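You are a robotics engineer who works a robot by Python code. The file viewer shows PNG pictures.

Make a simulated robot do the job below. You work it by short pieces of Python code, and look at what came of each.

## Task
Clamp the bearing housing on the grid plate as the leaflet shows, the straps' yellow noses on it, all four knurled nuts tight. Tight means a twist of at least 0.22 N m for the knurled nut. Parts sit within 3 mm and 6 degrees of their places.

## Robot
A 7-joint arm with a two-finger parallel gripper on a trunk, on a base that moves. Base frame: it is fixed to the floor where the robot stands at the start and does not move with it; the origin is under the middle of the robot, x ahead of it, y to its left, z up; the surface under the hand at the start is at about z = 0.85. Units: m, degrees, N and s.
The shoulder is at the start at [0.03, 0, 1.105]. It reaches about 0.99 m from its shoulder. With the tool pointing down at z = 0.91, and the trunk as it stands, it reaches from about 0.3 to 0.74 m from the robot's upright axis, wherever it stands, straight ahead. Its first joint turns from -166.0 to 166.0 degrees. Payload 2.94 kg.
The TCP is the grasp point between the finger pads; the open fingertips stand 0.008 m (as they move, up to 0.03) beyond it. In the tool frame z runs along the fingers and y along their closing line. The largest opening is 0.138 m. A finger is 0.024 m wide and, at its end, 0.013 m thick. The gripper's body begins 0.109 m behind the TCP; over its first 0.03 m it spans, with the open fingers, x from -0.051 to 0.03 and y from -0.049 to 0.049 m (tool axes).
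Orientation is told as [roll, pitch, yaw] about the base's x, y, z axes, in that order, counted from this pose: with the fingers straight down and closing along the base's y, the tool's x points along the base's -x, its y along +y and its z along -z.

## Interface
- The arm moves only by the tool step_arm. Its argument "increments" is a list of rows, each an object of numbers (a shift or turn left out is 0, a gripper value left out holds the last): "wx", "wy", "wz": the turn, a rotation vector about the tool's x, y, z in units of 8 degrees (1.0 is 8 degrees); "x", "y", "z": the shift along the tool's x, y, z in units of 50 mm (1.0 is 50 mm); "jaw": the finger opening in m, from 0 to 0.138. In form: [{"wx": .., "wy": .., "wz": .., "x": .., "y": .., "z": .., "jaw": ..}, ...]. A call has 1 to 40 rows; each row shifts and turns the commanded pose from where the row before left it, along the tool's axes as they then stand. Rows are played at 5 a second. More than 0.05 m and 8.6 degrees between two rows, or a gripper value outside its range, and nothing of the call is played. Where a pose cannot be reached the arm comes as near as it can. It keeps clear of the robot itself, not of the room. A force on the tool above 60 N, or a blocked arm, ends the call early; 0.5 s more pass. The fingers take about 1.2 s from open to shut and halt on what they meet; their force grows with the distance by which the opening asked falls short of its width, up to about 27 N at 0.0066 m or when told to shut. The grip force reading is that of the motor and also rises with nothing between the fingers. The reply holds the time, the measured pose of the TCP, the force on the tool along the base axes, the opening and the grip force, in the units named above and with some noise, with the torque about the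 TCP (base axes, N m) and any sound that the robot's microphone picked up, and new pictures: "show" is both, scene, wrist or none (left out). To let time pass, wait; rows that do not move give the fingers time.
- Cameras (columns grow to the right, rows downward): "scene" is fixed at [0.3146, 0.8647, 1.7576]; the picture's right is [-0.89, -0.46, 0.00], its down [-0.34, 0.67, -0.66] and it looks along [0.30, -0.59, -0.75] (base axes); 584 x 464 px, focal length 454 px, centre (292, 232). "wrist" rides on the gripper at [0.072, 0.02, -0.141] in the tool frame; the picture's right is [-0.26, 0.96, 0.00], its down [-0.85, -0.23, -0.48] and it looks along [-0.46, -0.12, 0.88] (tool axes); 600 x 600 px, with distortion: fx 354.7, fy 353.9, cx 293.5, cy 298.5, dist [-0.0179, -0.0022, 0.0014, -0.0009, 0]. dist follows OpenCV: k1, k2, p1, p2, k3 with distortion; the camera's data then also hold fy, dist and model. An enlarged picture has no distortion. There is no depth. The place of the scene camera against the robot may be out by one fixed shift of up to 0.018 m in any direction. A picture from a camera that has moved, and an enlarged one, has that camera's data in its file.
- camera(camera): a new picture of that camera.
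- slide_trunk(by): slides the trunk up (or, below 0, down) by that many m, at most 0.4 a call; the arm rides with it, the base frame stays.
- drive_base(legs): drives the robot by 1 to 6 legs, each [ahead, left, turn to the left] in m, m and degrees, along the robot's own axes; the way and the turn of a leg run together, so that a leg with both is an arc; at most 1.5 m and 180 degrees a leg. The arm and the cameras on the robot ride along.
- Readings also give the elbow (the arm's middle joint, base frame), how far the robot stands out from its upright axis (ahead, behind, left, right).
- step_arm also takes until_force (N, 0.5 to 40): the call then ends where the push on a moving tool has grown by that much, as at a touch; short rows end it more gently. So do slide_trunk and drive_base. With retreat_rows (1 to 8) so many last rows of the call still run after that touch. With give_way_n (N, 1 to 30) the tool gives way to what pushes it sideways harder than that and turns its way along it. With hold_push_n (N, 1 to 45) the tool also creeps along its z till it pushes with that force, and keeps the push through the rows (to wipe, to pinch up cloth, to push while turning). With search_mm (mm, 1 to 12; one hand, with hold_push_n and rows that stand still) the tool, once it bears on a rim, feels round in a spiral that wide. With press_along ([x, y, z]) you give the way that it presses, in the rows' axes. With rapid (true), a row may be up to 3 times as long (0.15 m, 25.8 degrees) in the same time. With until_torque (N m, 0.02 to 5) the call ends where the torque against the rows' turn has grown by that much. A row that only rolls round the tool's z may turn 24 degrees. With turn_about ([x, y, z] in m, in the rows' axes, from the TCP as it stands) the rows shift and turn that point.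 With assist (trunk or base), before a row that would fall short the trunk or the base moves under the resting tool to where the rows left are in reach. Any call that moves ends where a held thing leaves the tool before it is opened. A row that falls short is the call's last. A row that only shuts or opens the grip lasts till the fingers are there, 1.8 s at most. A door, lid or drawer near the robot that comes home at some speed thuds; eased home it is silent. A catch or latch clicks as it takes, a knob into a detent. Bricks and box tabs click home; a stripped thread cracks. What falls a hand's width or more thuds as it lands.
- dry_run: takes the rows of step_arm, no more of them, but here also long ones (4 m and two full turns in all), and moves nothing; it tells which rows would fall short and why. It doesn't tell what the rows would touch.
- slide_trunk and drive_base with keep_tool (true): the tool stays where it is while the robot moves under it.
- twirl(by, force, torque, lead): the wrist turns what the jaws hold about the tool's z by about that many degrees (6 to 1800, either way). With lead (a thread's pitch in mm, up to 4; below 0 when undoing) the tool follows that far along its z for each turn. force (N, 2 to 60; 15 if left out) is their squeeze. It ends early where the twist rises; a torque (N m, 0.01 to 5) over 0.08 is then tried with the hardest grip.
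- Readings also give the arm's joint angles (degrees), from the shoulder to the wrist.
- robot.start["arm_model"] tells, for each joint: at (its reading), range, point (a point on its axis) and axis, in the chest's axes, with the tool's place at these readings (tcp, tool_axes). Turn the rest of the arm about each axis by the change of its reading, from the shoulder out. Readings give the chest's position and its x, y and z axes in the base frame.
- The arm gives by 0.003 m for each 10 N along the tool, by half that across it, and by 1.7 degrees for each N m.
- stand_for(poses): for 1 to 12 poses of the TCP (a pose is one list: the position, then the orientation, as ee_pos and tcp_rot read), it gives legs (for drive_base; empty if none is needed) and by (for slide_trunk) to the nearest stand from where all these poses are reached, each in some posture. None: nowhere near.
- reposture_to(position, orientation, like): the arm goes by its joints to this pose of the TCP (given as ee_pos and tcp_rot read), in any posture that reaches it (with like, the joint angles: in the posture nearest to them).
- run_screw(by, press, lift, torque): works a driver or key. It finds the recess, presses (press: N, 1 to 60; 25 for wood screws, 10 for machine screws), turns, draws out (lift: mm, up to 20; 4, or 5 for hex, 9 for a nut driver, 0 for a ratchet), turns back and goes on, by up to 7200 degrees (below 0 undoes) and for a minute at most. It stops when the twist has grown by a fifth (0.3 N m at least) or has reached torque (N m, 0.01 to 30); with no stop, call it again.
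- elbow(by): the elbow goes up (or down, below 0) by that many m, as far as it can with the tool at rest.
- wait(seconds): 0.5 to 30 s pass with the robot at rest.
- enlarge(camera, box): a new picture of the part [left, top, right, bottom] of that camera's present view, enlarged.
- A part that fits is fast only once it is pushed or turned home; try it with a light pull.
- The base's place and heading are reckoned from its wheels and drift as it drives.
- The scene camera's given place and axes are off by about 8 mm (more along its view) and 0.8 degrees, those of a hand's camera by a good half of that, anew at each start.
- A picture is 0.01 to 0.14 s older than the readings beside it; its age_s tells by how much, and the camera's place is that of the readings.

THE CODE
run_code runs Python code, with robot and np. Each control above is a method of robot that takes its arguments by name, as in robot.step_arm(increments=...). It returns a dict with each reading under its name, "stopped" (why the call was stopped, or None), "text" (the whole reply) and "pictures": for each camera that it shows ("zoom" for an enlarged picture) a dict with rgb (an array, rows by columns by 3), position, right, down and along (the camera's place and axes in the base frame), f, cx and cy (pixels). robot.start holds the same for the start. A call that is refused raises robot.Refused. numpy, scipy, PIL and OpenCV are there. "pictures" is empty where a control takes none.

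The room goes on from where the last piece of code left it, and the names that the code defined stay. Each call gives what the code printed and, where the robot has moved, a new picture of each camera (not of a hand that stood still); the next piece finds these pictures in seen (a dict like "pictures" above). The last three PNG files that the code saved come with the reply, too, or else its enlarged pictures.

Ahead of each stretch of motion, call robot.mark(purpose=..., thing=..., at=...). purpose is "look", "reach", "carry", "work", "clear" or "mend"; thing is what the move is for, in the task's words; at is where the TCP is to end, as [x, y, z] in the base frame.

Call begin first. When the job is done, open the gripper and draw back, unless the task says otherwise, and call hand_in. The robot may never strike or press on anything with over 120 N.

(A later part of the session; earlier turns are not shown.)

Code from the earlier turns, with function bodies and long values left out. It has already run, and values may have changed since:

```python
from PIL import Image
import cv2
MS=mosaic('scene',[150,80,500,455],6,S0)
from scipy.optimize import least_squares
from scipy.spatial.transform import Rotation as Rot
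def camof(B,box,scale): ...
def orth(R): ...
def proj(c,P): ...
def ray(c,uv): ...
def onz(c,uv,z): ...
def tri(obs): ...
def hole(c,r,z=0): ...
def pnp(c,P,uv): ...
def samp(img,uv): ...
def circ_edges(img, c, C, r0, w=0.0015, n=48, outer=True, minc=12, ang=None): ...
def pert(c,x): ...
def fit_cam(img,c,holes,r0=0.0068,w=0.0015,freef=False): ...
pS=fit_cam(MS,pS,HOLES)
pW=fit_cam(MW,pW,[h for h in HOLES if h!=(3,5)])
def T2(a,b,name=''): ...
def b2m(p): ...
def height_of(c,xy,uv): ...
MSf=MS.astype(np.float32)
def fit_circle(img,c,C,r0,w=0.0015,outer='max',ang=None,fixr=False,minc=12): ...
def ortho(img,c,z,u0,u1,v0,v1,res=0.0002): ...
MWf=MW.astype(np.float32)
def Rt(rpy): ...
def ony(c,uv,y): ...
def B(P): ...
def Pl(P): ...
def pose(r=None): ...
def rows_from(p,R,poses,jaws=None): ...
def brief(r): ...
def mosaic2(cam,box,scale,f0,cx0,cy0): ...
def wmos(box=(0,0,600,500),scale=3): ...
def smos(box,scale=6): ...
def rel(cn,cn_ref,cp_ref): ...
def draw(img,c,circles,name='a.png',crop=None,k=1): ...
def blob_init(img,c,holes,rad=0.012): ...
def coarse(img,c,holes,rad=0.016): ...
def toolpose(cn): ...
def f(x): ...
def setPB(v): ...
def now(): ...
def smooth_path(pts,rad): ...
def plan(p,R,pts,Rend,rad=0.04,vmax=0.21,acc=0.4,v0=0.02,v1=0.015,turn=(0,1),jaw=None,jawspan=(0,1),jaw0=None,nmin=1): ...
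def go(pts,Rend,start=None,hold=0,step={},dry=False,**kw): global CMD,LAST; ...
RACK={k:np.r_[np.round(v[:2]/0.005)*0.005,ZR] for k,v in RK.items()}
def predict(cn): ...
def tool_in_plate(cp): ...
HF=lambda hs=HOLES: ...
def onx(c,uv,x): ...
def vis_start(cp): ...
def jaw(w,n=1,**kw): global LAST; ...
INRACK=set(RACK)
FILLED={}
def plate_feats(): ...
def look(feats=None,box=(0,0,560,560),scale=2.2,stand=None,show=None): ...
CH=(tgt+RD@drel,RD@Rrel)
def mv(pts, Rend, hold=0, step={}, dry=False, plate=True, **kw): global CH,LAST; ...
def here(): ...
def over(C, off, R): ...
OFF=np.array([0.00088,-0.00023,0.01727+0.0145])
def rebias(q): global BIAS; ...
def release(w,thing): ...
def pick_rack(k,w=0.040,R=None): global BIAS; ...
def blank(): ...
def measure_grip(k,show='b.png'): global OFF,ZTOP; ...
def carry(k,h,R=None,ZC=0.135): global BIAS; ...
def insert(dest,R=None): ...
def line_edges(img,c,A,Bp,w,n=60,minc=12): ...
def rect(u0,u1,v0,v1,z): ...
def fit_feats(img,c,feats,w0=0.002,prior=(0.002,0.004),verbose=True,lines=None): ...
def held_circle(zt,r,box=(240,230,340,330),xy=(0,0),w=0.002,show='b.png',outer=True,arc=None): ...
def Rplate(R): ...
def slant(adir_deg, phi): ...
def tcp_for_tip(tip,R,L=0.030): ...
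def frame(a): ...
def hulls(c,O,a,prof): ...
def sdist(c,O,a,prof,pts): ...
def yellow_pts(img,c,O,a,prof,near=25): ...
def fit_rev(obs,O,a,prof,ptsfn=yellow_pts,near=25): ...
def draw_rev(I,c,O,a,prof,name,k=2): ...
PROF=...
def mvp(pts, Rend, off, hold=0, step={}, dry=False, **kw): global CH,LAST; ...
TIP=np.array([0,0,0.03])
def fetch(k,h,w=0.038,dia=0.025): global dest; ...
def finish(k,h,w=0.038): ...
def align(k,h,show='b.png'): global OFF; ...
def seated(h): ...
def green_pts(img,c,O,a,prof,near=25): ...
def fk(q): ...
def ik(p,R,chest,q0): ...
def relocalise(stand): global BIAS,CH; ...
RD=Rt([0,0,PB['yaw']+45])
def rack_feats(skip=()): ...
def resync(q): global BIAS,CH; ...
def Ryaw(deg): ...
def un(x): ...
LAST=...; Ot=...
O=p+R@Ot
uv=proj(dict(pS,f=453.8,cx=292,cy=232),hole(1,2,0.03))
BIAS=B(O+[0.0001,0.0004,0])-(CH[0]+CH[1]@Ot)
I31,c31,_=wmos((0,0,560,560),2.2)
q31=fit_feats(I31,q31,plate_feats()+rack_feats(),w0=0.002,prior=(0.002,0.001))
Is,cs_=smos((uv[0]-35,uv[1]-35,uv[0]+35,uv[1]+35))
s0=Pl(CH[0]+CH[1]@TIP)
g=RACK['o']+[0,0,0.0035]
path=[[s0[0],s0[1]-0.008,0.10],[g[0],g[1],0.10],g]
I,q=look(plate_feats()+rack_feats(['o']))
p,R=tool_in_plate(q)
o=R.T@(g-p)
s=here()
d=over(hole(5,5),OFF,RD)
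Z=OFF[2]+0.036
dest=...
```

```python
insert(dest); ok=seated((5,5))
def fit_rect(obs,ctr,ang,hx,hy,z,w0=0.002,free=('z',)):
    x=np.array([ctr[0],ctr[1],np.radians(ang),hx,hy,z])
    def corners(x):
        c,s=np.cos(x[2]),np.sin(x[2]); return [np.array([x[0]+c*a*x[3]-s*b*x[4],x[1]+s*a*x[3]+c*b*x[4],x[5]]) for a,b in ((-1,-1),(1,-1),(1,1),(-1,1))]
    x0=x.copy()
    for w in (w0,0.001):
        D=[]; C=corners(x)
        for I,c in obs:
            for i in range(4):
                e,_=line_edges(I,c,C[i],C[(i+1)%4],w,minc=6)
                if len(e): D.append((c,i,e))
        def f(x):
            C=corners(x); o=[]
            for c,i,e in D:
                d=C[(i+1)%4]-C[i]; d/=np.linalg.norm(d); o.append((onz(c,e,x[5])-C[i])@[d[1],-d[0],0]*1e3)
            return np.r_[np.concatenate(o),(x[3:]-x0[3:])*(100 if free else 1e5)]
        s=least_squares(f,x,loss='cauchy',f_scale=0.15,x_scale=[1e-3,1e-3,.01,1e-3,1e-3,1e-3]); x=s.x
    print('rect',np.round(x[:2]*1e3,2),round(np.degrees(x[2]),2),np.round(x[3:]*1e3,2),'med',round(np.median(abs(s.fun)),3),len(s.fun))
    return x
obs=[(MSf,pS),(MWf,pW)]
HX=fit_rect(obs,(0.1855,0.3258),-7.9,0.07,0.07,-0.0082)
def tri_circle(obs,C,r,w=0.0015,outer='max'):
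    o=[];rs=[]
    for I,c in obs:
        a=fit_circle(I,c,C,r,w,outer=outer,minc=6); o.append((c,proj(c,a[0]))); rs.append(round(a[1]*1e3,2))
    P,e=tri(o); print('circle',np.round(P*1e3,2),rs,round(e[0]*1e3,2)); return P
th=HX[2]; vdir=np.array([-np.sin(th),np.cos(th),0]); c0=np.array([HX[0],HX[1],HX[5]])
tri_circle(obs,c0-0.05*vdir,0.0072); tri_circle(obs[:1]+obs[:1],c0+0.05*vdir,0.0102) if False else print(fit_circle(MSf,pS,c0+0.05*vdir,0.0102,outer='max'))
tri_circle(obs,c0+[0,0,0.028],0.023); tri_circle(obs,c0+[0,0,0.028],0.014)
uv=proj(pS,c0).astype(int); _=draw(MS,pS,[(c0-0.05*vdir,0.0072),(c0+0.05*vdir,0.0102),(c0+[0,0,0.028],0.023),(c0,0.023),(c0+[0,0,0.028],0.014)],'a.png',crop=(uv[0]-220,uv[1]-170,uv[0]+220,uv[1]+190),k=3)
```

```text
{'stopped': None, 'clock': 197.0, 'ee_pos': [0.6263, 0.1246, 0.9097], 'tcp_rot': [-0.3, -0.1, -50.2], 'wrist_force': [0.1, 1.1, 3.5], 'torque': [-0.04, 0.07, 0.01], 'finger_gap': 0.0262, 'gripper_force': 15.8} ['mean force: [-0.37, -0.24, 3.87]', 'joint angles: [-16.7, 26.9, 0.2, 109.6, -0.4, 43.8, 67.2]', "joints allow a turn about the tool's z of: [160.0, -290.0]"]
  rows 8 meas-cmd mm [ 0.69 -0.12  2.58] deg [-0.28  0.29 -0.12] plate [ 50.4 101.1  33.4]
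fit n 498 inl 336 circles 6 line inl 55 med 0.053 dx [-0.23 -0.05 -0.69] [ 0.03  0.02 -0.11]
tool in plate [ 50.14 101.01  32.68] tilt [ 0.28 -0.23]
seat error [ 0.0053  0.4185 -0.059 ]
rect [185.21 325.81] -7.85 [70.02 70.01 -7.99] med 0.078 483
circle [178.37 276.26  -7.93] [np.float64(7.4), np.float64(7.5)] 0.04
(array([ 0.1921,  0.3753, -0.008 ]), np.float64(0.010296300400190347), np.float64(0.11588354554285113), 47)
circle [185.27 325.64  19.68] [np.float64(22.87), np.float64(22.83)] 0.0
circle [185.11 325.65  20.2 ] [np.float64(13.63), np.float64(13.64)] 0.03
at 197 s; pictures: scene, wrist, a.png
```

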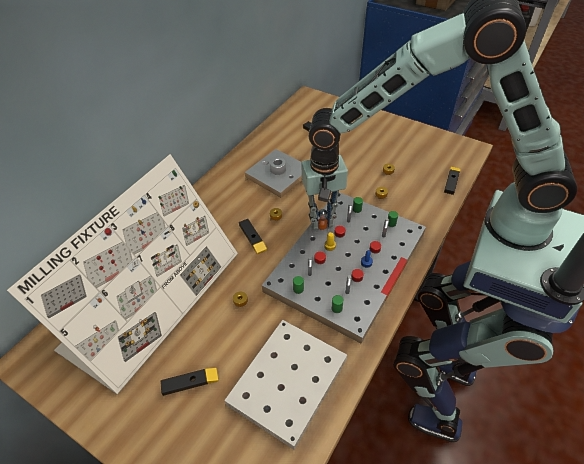

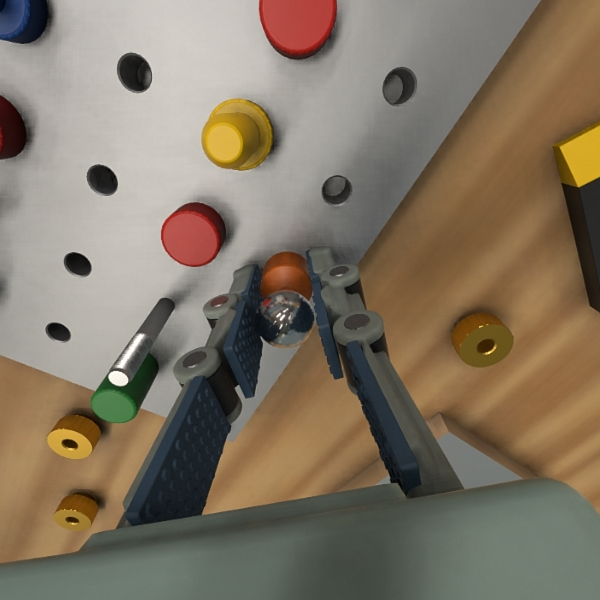

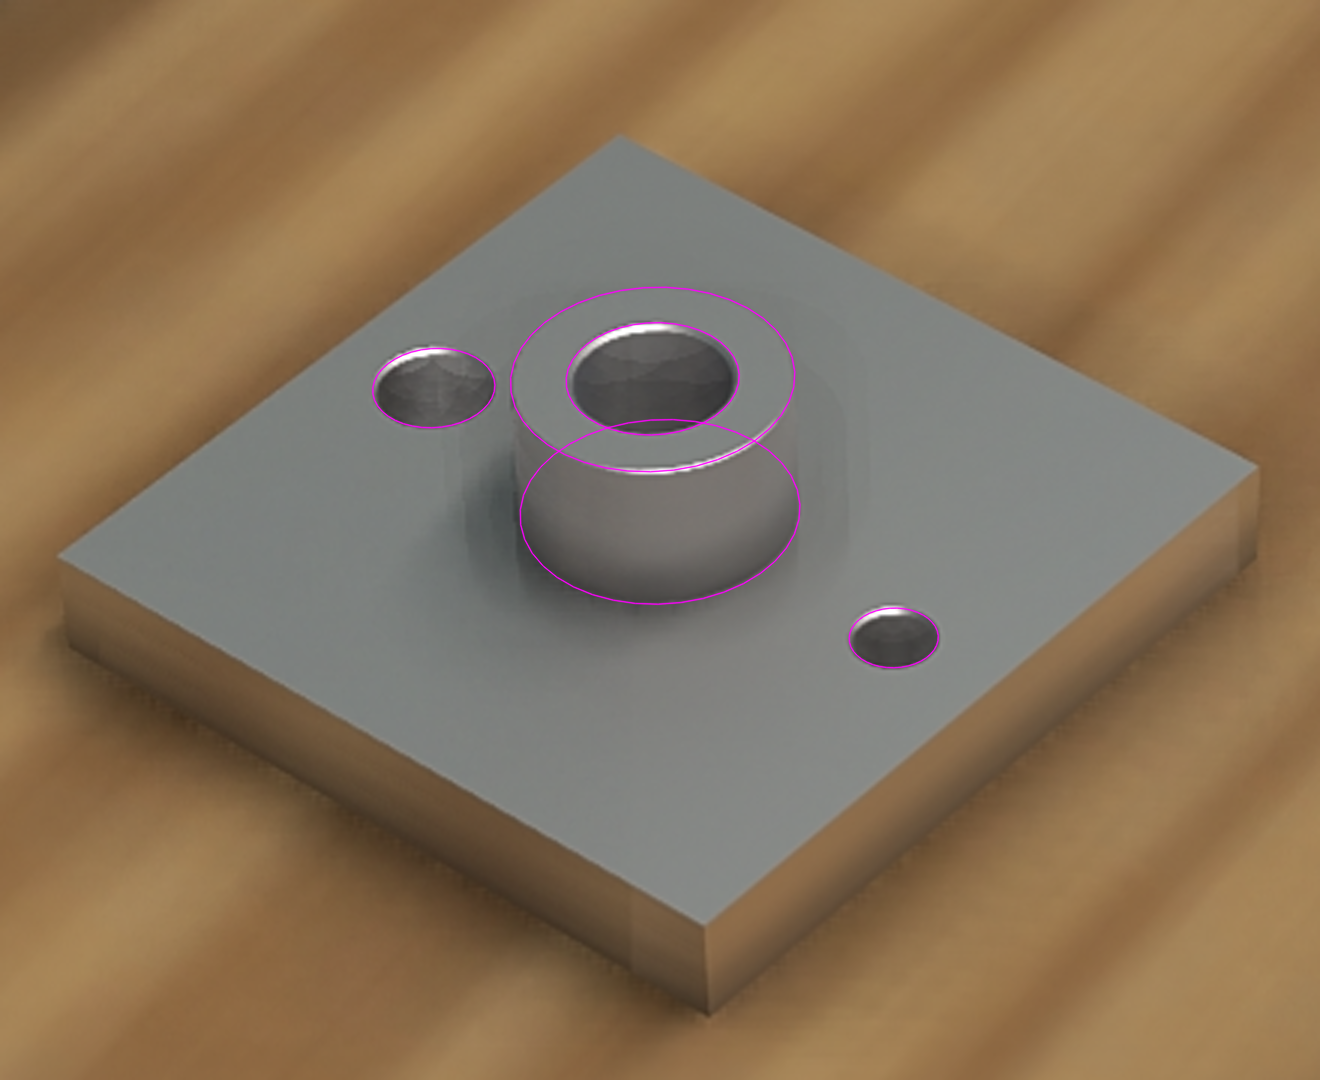

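```python
print(HX,FILLED,TIP,BIAS,here(),LAST['text'])
```

```text
[ 0.1852  0.3258 -0.137   0.07    0.07   -0.008 ] {(5, 4): 'r1', (5, 2): 'r2', (3, 2): 'r3', (3, 4): 'r4', (4, 4): 'y', (4, 2): 'b', (7, 4): 'g1', (7, 2): 'g3', (1, 4): 'g2', (1, 2): 'g4'} [0.   0.   0.03] [ 0.0002  0.0001 -0.0001] [0.0502 0.1006 0.0307] clock: 197.0
ee_pos: [0.6263, 0.1246, 0.9097]
tcp_rot: [-0.3, -0.1, -50.2]
wrist_force: [0.1, 1.1, 3.5]
mean force: [-0.37, -0.24, 3.87]
torque: [-0.04, 0.07, 0.01]
finger_gap: 0.0262
gripper_force: 15.8
joint angles: [-16.7, 26.9, 0.2, 109.6, -0.4, 43.8, 67.2]
elbow: [0.3736, 0.0504, 1.4127]
joints allow a turn about the tool's z of: [160.0, -290.0]
trunk travel left (down, up): [-0.325, 0.128]
robot x, y, heading: [0.1548, -0.0087, -0.0]
stands out: [0.525, 0.283, 0.283, 0.283]
chest position: [0.156, -0.0062, 1.1062]
chest axes: [[1.0, -0.0029, 0.0003], [0.0029, 1.0, 0.0001], [-0.0003, -0.0001, 1.0]]
at 197 s; pictures: none, as the robot has not moved
```

```python
r=robot.camera(camera='scene'); Image.fromarray(r['pictures']['scene']['rgb']).resize((1168,928)).save('a.png')
r=robot.camera(camera='wrist'); Image.fromarray(r['pictures']['wrist']['rgb']).save('b.png')
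```

```text
at 197 s; pictures: a.png, b.png
```

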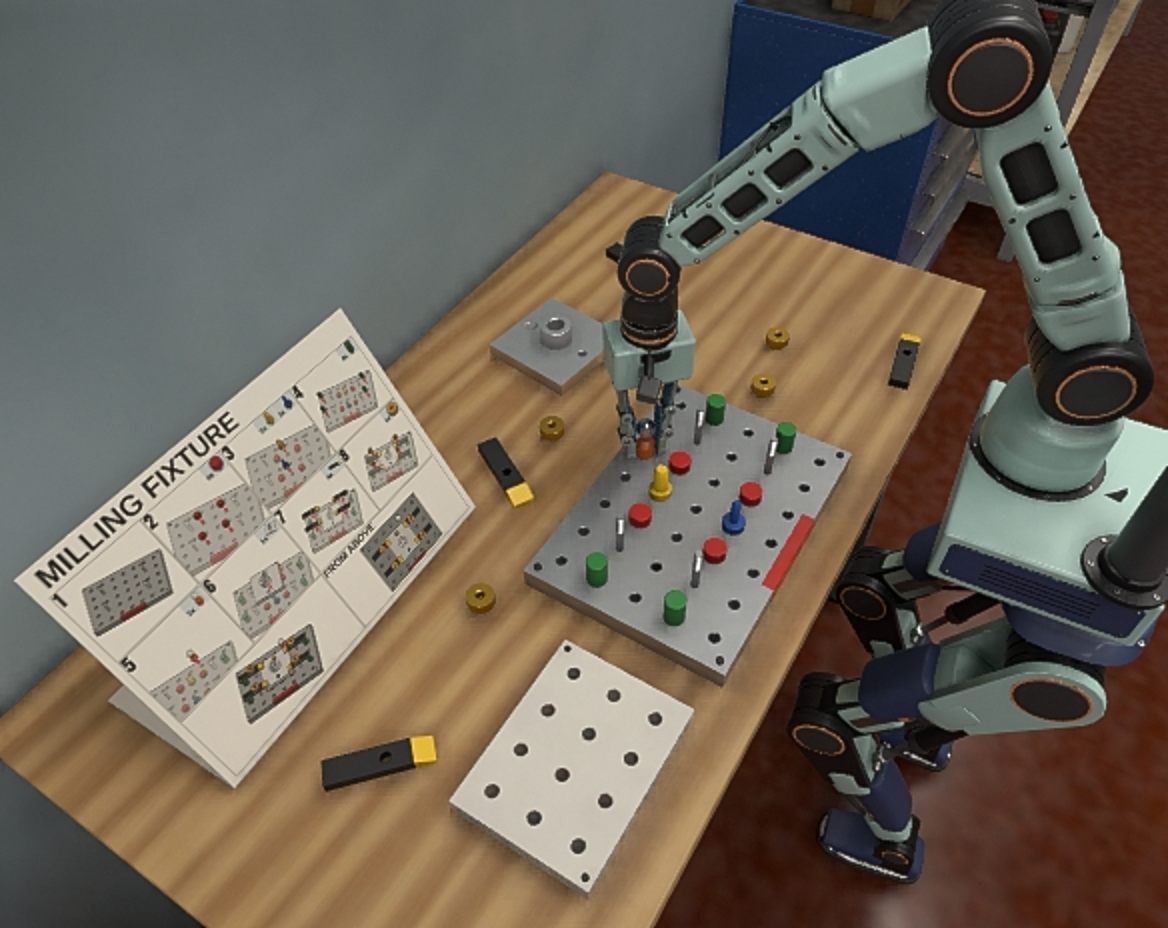

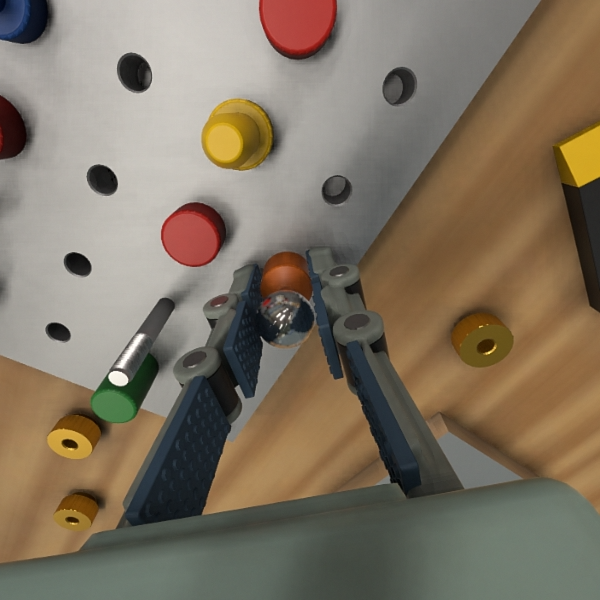

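```python
FILLED[(5,5)]='o'
h0=here()
tg=np.array([HX[0],HX[1],0.062])
P=[[h0[0],h0[1],0.108],[tg[0],tg[1],0.108],tg]
mv(P,Ryaw(-45),rad=[(0.012,0.04),(0.08,0.035)],dry=True,jaw=0.066,jawspan=(0.45,1))
mv([[tg[0],tg[1],0.023]],Ryaw(-45),dry=True,vmax=0.15)
release(0.038,'tooling ball')
robot.mark(purpose='reach',thing='bearing housing',at=B([tg[0],tg[1],0.024]).tolist())
mv(P,Ryaw(-45),rad=[(0.012,0.04),(0.08,0.035)],jaw=0.066,jawspan=(0.45,1),hold=1)
I32,c32,_=wmos((0,0,600,520),2.2); g32=predict(c32)
draw(I32,g32,[((HX[0],HX[1],0.020),0.023),((0.1784,0.2763,-0.008),0.00745),((0.1921,0.3753,-0.008),0.0103)],'a.png')
```

```text
11 every row is in reach
11 every row is in reach
{'stopped': None, 'clock': 198.4, 'ee_pos': [0.6262, 0.1246, 0.9097], 'tcp_rot': [-0.3, -0.1, -50.2], 'wrist_force': [-0.5, -0.3, 0.1], 'torque': [0.03, -0.04, 0.0], 'finger_gap': 0.0374, 'gripper_force': 0.2} ['mean force: [0.07, -0.03, -0.19]', 'joint angles: [-16.7, 26.9, 0.2, 109.6, -0.4, 43.8, 67.2]', "joints allow a turn about the tool's z of: [160.0, -290.0]"]
{'stopped': None, 'clock': 201.3, 'ee_pos': [0.8389, -0.031, 0.9386], 'tcp_rot': [-0.1, -0.2, -50.2], 'wrist_force': [0.6, -0.1, 0.6], 'torque': [-0.01, 0.01, -0.02], 'finger_gap': 0.0658, 'gripper_force': 0.0} ['joint angles: [0.6, 53.5, -2.8, 55.6, 2.2, 70.9, 47.0]', "joints allow a turn about the tool's z of: [140.0, -240.0]"]
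  rows 12 meas-cmd mm [ 0.55 -1.53  0.39] deg [-0.23  0.05 -0.13] plate [186.8 326.3  62.5]
at 201 s; pictures: scene, wrist, a.png
```

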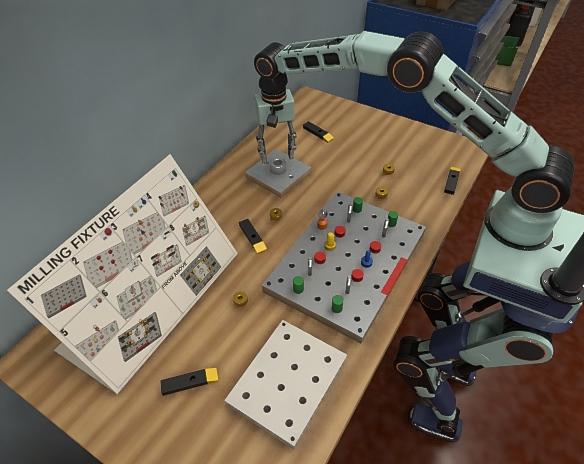

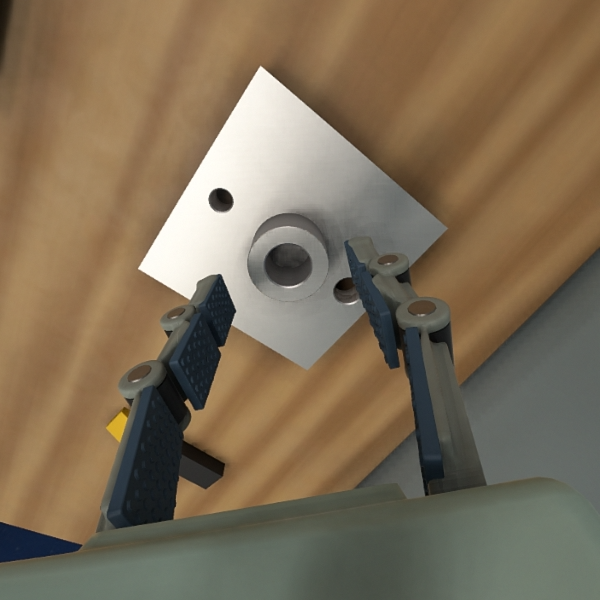

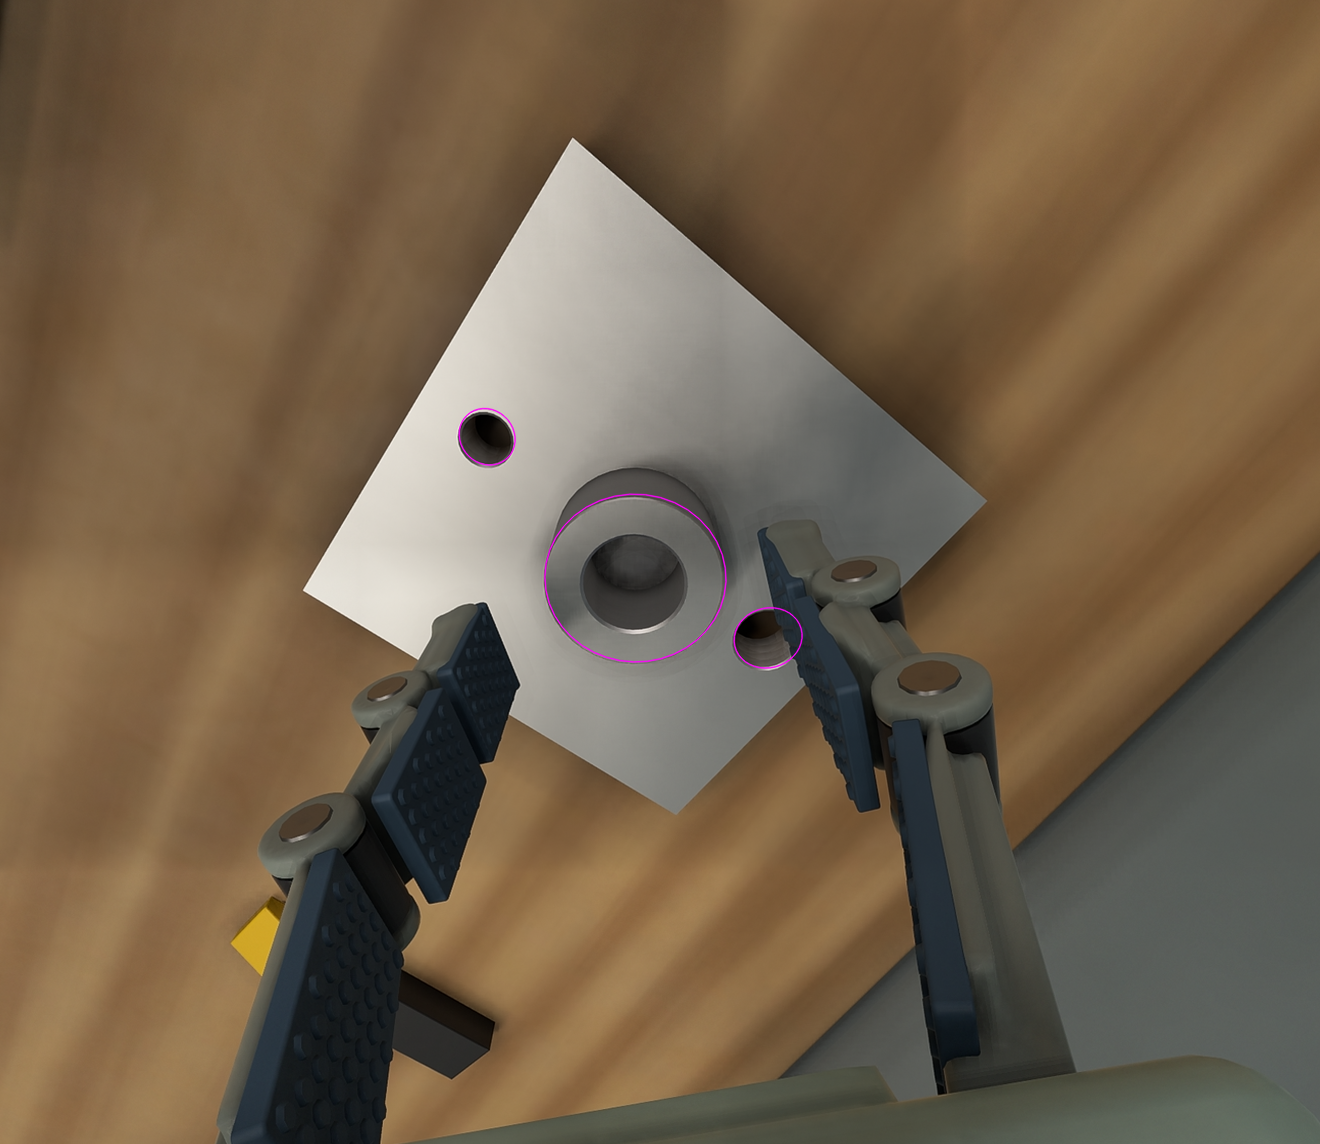

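```python
def hmodel(ctr,ang,ztop):
    c,s=np.cos(ang),np.sin(ang); T=lambda a,b,z=0:np.array([ctr[0]+c*a-s*b,ctr[1]+s*a+c*b,ztop+z])
    C=[T(a*.07,b*.07) for a,b in ((-1,-1),(1,-1),(1,1),(-1,1))]
    return [(C[i],C[(i+1)%4]) for i in range(4)],T
Lh,T=hmodel(HX[:2],HX[2],-0.008)
q32=fit_feats(I32,g32,[],w0=0.003,lines=Lh)
p,R=tool_in_plate(q32); print(p*1e3,np.degrees(R[:2,2]),here()*1e3)
If=I32.astype(np.float32)
for nm,C,r in (('small',T(0,-.05),.0072),('big',T(0,.05),.0102),('boss',T(0,0,.028),.023),('bore',T(0,0,.028),.0135)):
    for o in (True,False):
        a=fit_circle(If,q32,C,r,0.0015,outer=o,minc=8); print(nm,o,np.round((a[0]-C)*1e3,2),round(a[1]*1e3,2),round(a[2],3),a[3])
Iz,cz,_=wmos((190,170,390,320),6); cz=dict(cz,p=q32['p'],R=q32['R'])
draw(Iz,cz,[],'a.png')
```

```text
fit n 217 inl 205 circles 0 line inl 205 med 0.02 dx [-0.84 -0.14  0.08] [ 0.04  0.04 -0.02]
[185.9025 326.2545  62.5182] [0.1936 0.0112] [185.207  325.8092  62.    ]
small True [0.02 0.03 0.  ] 7.42 0.022 48
small False [0.01 0.01 0.  ] 7.4 0.039 48
big True [0.05 0.04 0.  ] 10.43 0.077 45
big False [-0.44 -0.36  0.  ] 9.7 0.099 45
boss True [-0.12 -0.    0.  ] 22.93 0.055 48
boss False [-0.06 -0.04  0.  ] 22.51 0.045 48
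bore True [0.04 0.03 0.  ] 13.76 0.025 48
bore False [-0.32 -0.17  0.  ] 12.91 0.04 48
at 201 s; pictures: a.png
```

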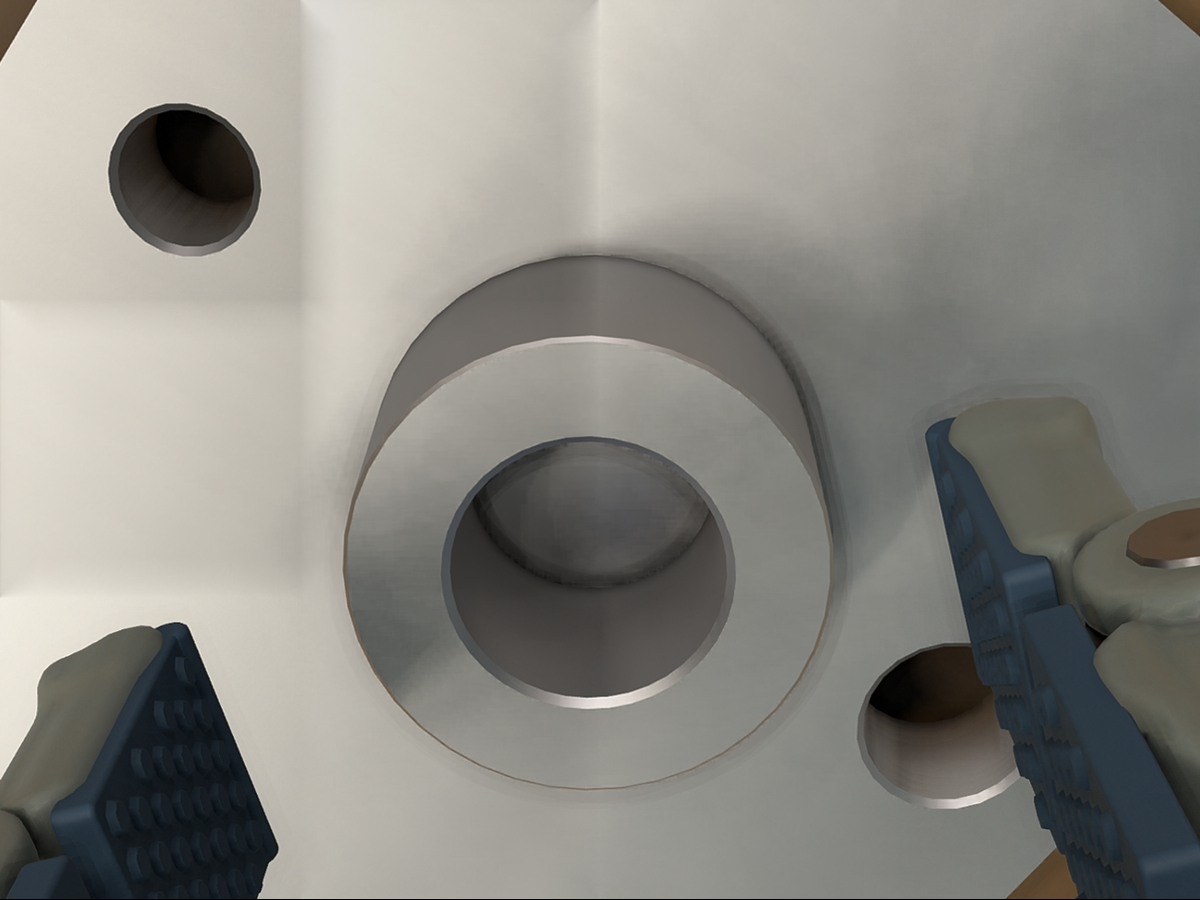

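```python
rebias(q32)
mv([[HX[0],HX[1],0.0237]],Ryaw(-45),vmax=0.09,hold=1)
jaw(0.0402,2)
I33,c33,_=wmos((0,0,600,520),2.2); g33=predict(c33)
q33=fit_feats(I33,g33,[(T(0,-.05),.0074,True)],w0=0.003,lines=Lh)
p,R=tool_in_plate(q33); print(p*1e3,np.degrees(R[:2,2]),here()*1e3)
draw(I33,q33,[(T(0,0,.028),0.023),(T(0,-.05),0.00745),(T(0,.05),0.0103)],'a.png')
```

```text
{'stopped': None, 'clock': 202.2, 'ee_pos': [0.8385, -0.0301, 0.8999], 'tcp_rot': [-0.1, -0.2, -50.2], 'wrist_force': [1.3, 0.6, -0.6], 'torque': [-0.01, -0.03, 0.01], 'finger_gap': 0.0651, 'gripper_force': 0.1} ['joint angles: [0.5, 55.8, -2.8, 57.8, 2.3, 66.4, 47.0]', "joints allow a turn about the tool's z of: [140.0, -240.0]"]
  rows 4 meas-cmd mm [ 1.2   0.41 -0.08] deg [-0.13  0.02 -0.05] plate [184.1 326.3  23.2]
{'stopped': None, 'clock': 203.4, 'ee_pos': [0.8369, -0.0298, 0.8987], 'tcp_rot': [0.0, -0.2, -50.2], 'wrist_force': [0.0, 0.6, 0.1], 'torque': [-0.16, 0.15, -0.03], 'finger_gap': 0.0455, 'gripper_force': 21.2} ['mean force: [0.17, -0.03, 0.45]', 'joint angles: [0.5, 55.7, -2.8, 57.8, 2.4, 66.4, 47.0]', "joints allow a turn about the tool's z of: [140.0, -240.0]"]
fit n 256 inl 250 circles 1 line inl 204 med 0.019 dx [-0.21 -1.1  -0.44] [ 0.02 -0.06 -0.02]
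[185.2127 326.0082  23.7289] [0.1543 0.1119] [185.207  325.8092  23.7   ]
at 203 s; pictures: scene, wrist, a.png
```

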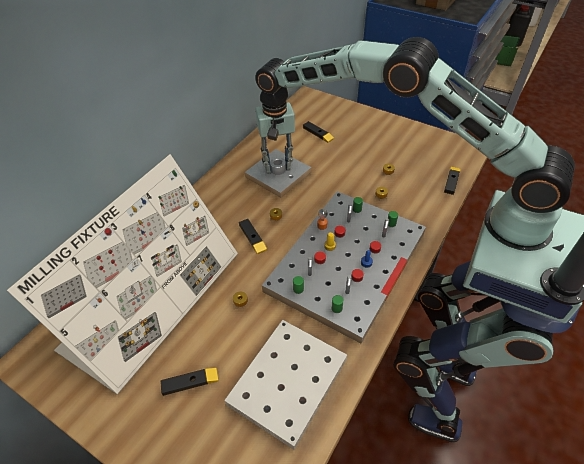

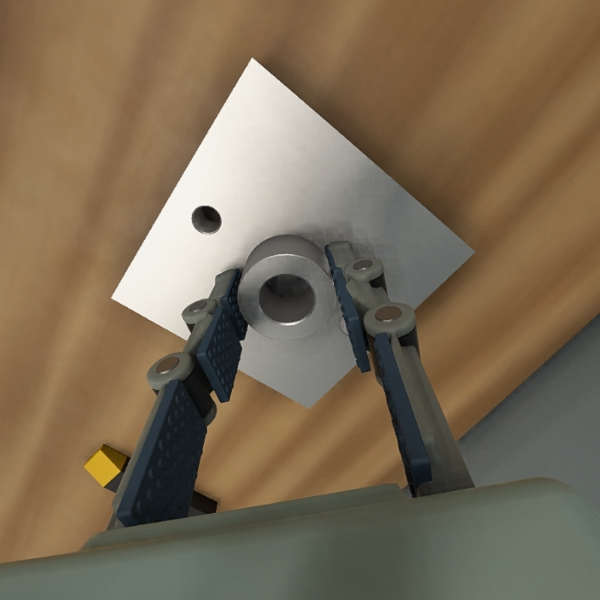

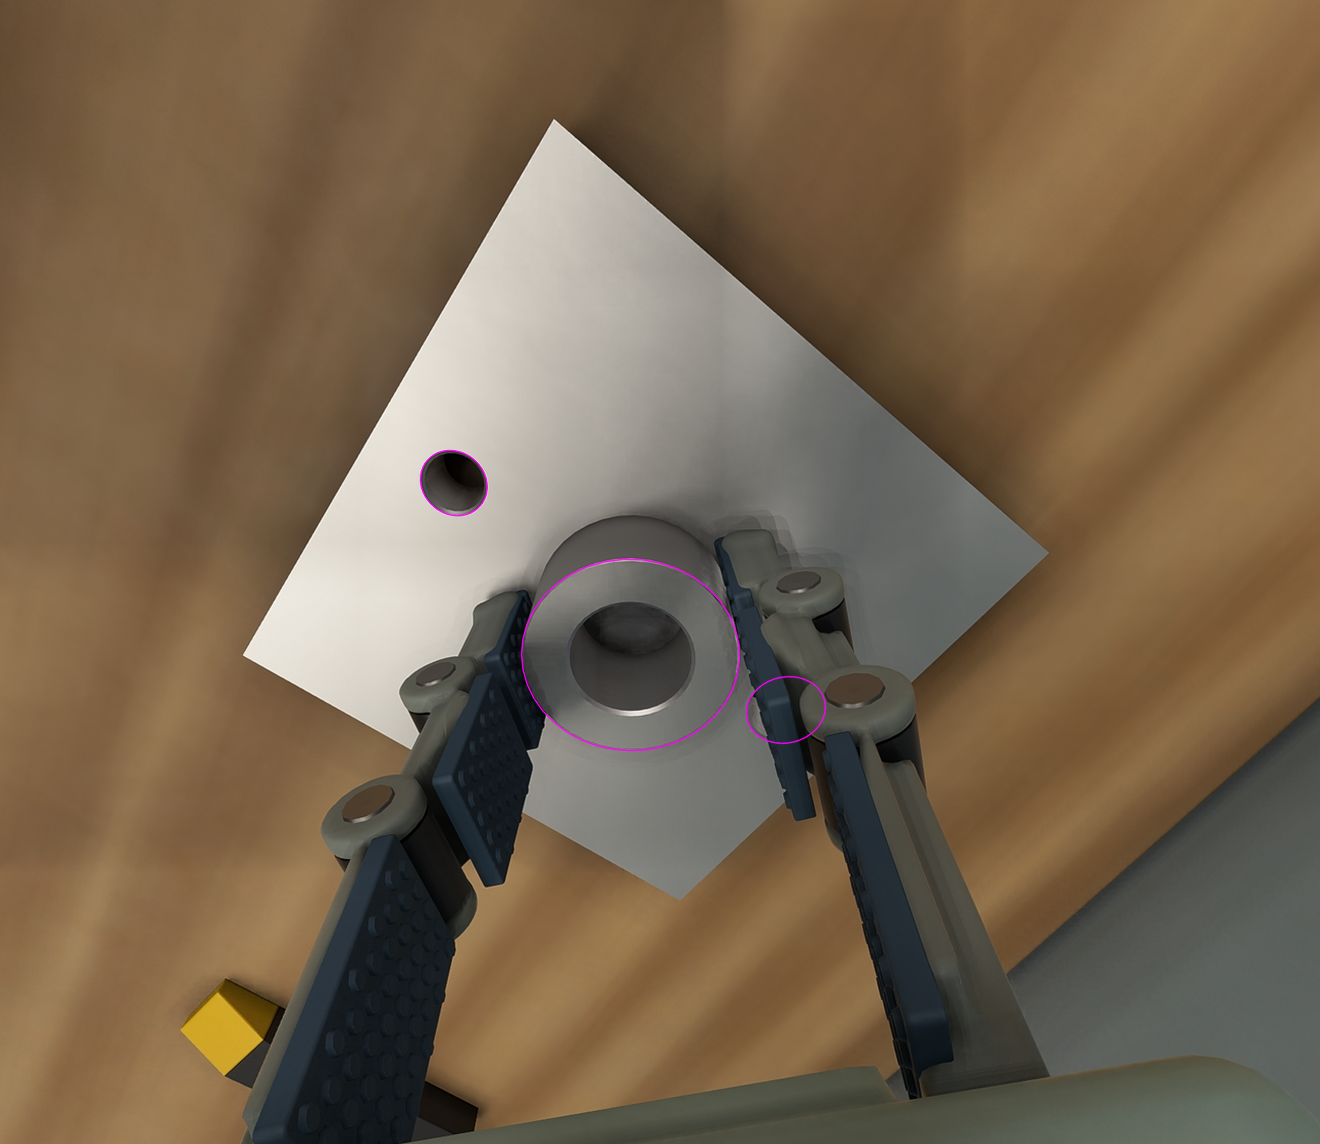

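```python
F=np.diag([1.,-1,-1])
def held_housing(I,c,prev):
    # camera pose in the housing's own frame (origin: middle of its top face)
    L0,T0=hmodel((0,0),0,0)
    q=fit_feats(I,dict(c,p=prev['p'],R=prev['R']),[(T0(0,-.05),.0074,True),(T0(0,0,.028),.01376,True)],w0=0.003,lines=L0,prior=(0.01,0.05))
    p,R=tool_in_plate(q); print('tool in housing',np.round(p*1e3,2),'tilt',np.round(np.degrees(R[:2,2]),2),'yaw',round(np.degrees(np.arctan2(R[1,1],R[0,1])),2))
    return q,p,R
Rh=Rot.from_euler('z',HX[2]).as_matrix(); oh=np.array([HX[0],HX[1],-0.008])
qH=dict(q33,p=Rh.T@(q33['p']-oh),R=Rh.T@q33['R'])
qH,pH,RH_=held_housing(I33,c33,qH)
robot.mark(purpose='carry',thing='bearing housing',at=B([0,0,0.0667]).tolist())
mv([[HX[0],HX[1],0.050]],Ryaw(-45),vmax=0.06,acc=0.15,v0=0.008,hold=3)
I34,c34,_=wmos((0,0,600,520),2.2)
qH,pH,RH_=held_housing(I34,c34,qH)
```

```text
fit n 299 inl 289 circles 2 line inl 204 med 0.019 dx [-0.    0.01  0.  ] [-0. -0. -0.]
tool in housing [-0.02  0.2  31.73] tilt [0.14 0.13] yaw 142.68
{'stopped': None, 'clock': 205.7, 'ee_pos': [0.8381, -0.0301, 0.9266], 'tcp_rot': [0.0, -0.1, -50.0], 'wrist_force': [-0.8, -0.6, -10.2], 'torque': [-0.03, -0.04, -0.02], 'finger_gap': 0.0444, 'gripper_force': 14.7} ['mean force: [0.08, -0.1, -10.98]', 'joint angles: [0.5, 53.7, -2.8, 57.1, 2.4, 69.2, 46.8]', "joints allow a turn about the tool's z of: [140.0, -240.0]"]
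  rows 7 meas-cmd mm [ 1.33 -0.59  0.3 ] deg [ 0.07 -0.04 -0.06] plate [185.1 326.6  49.8]
fit n 71 inl 27 circles 0 line inl 10 med 0.216 dx [1.56 3.27 2.46] [-0.83  0.37 -0.87]
tool in housing [ 1.29  0.43 33.13] tilt [-0.24 -0.7 ] yaw 141.8
at 206 s; pictures: scene, wrist, 941_zoom.png, 942_zoom.png, 943_zoom.png
```

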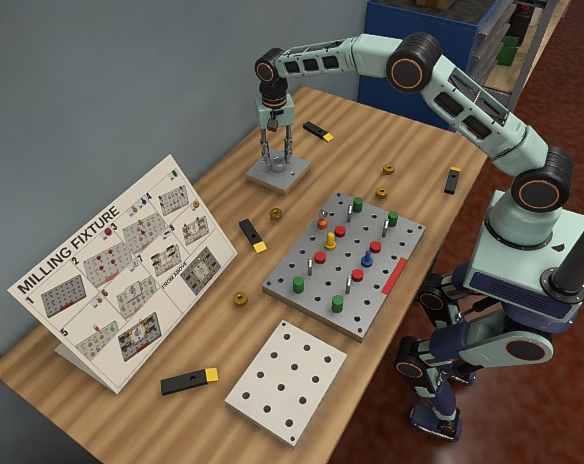

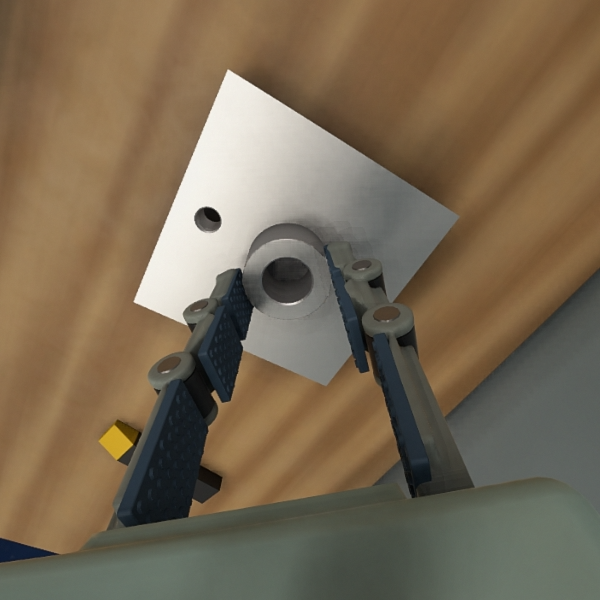

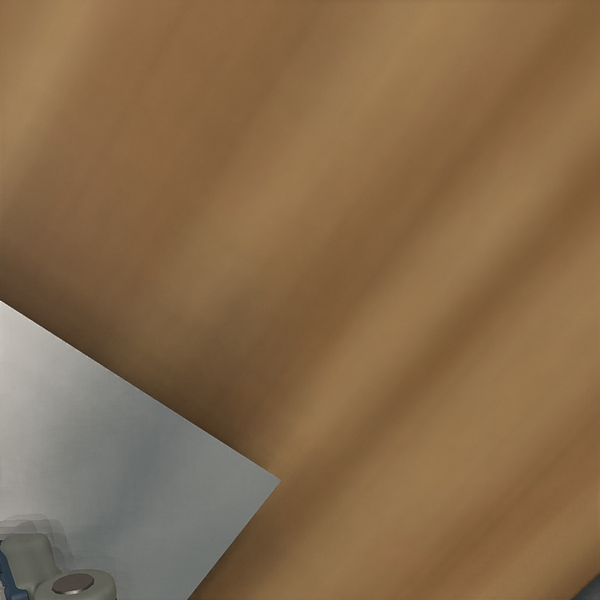

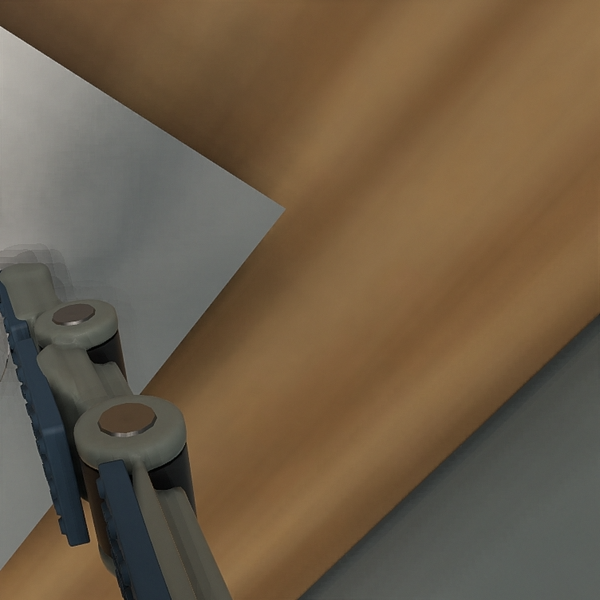

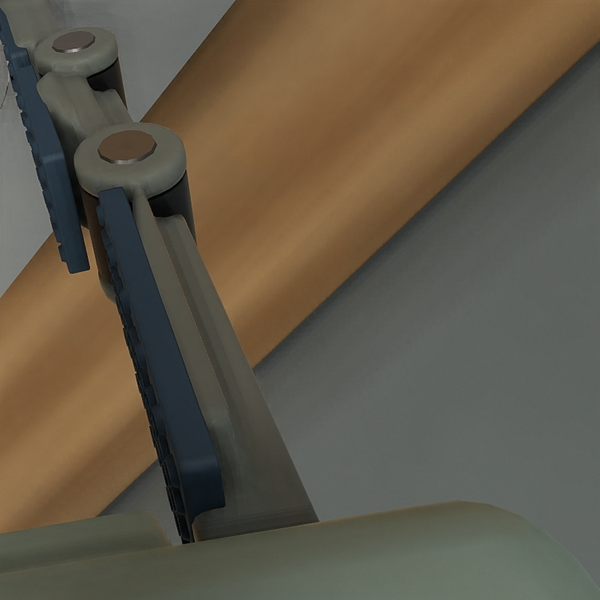

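```python
def corner_init(c,prev,uv600):
    # uv600: corners (-,-),(+,-),(+,+),(-,+) in the raw wrist picture
    K=np.array([[354.7,0,293.5],[0,353.9,298.5],[0,0,1]]); D=np.array([-0.0179,-0.0022,0.0014,-0.0009,0])
    X=np.array([[-.07,-.07,0],[.07,-.07,0],[.07,.07,0],[-.07,.07,0]])
    n=cv2.undistortPoints(np.array(uv600,float)[:,None],K,D)[:,0]
    def f(x):
        cc=pert(prev,x); q=(X-cc['p'])@cc['R']; return ((q[:,:2]/q[:,2:]-n)*354).ravel()
    s=least_squares(f,np.zeros(6),x_scale=1e-3); print('corner res',np.round(s.fun,1)); return pert(prev,s.x)
g=corner_init(c34,qH,[(228,70),(134,301),(326,385),(459,216)])
qH,pH,RH_=held_housing(I34,c34,g)
L0,T0=hmodel((0,0),0,0)
draw(I34,qH,[(T0(0,0,.028),0.023),(T0(0,-.05),0.00745),(T0(0,.05),0.0103)],'a.png')
print(LAST['text'])
r=robot.camera(camera='wrist'); print(r['text'][:600])
Iz,cz=smos((235,130,325,205),6); Image.fromarray(Iz).resize((Iz.shape[1]*2,Iz.shape[0]*2)).save('b.png')
```

```text
corner res [-0.  -0.2  0.2  0.1 -0.1  0.1 -0.1  0.1]
fit n 302 inl 292 circles 2 line inl 207 med 0.024 dx [ 0.51 -0.14 -1.22] [0.03 0.09 0.03]
tool in housing [ 0.51  0.46 50.76] tilt [-0.25  0.21] yaw 134.97
clock: 205.7
ee_pos: [0.8381, -0.0301, 0.9266]
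tcp_rot: [0.0, -0.1, -50.0]
wrist_force: [-0.8, -0.6, -10.2]
mean force: [0.08, -0.1, -10.98]
torque: [-0.03, -0.04, -0.02]
finger_gap: 0.0444
gripper_force: 14.7
joint angles: [0.5, 53.7, -2.8, 57.1, 2.4, 69.2, 46.8]
elbow: [0.4978, -0.0137, 1.2936]
joints allow a turn about the tool's z of: [140.0, -240.0]
trunk travel left (down, up): [-0.326, 0.128]
robot x, y, heading: [0.1548, -0.0087, -0.0]
stands out: [0.736, 0.283, 0.283, 0.283]
chest position: [0.1577, -0.0057, 1.106]
chest axes: [[1.0, -0.0029, -0.001], [0.0029, 1.0, 0.0], [0.001, 0.0, 1.0]]
taken
at 206 s; pictures: a.png, b.png
```

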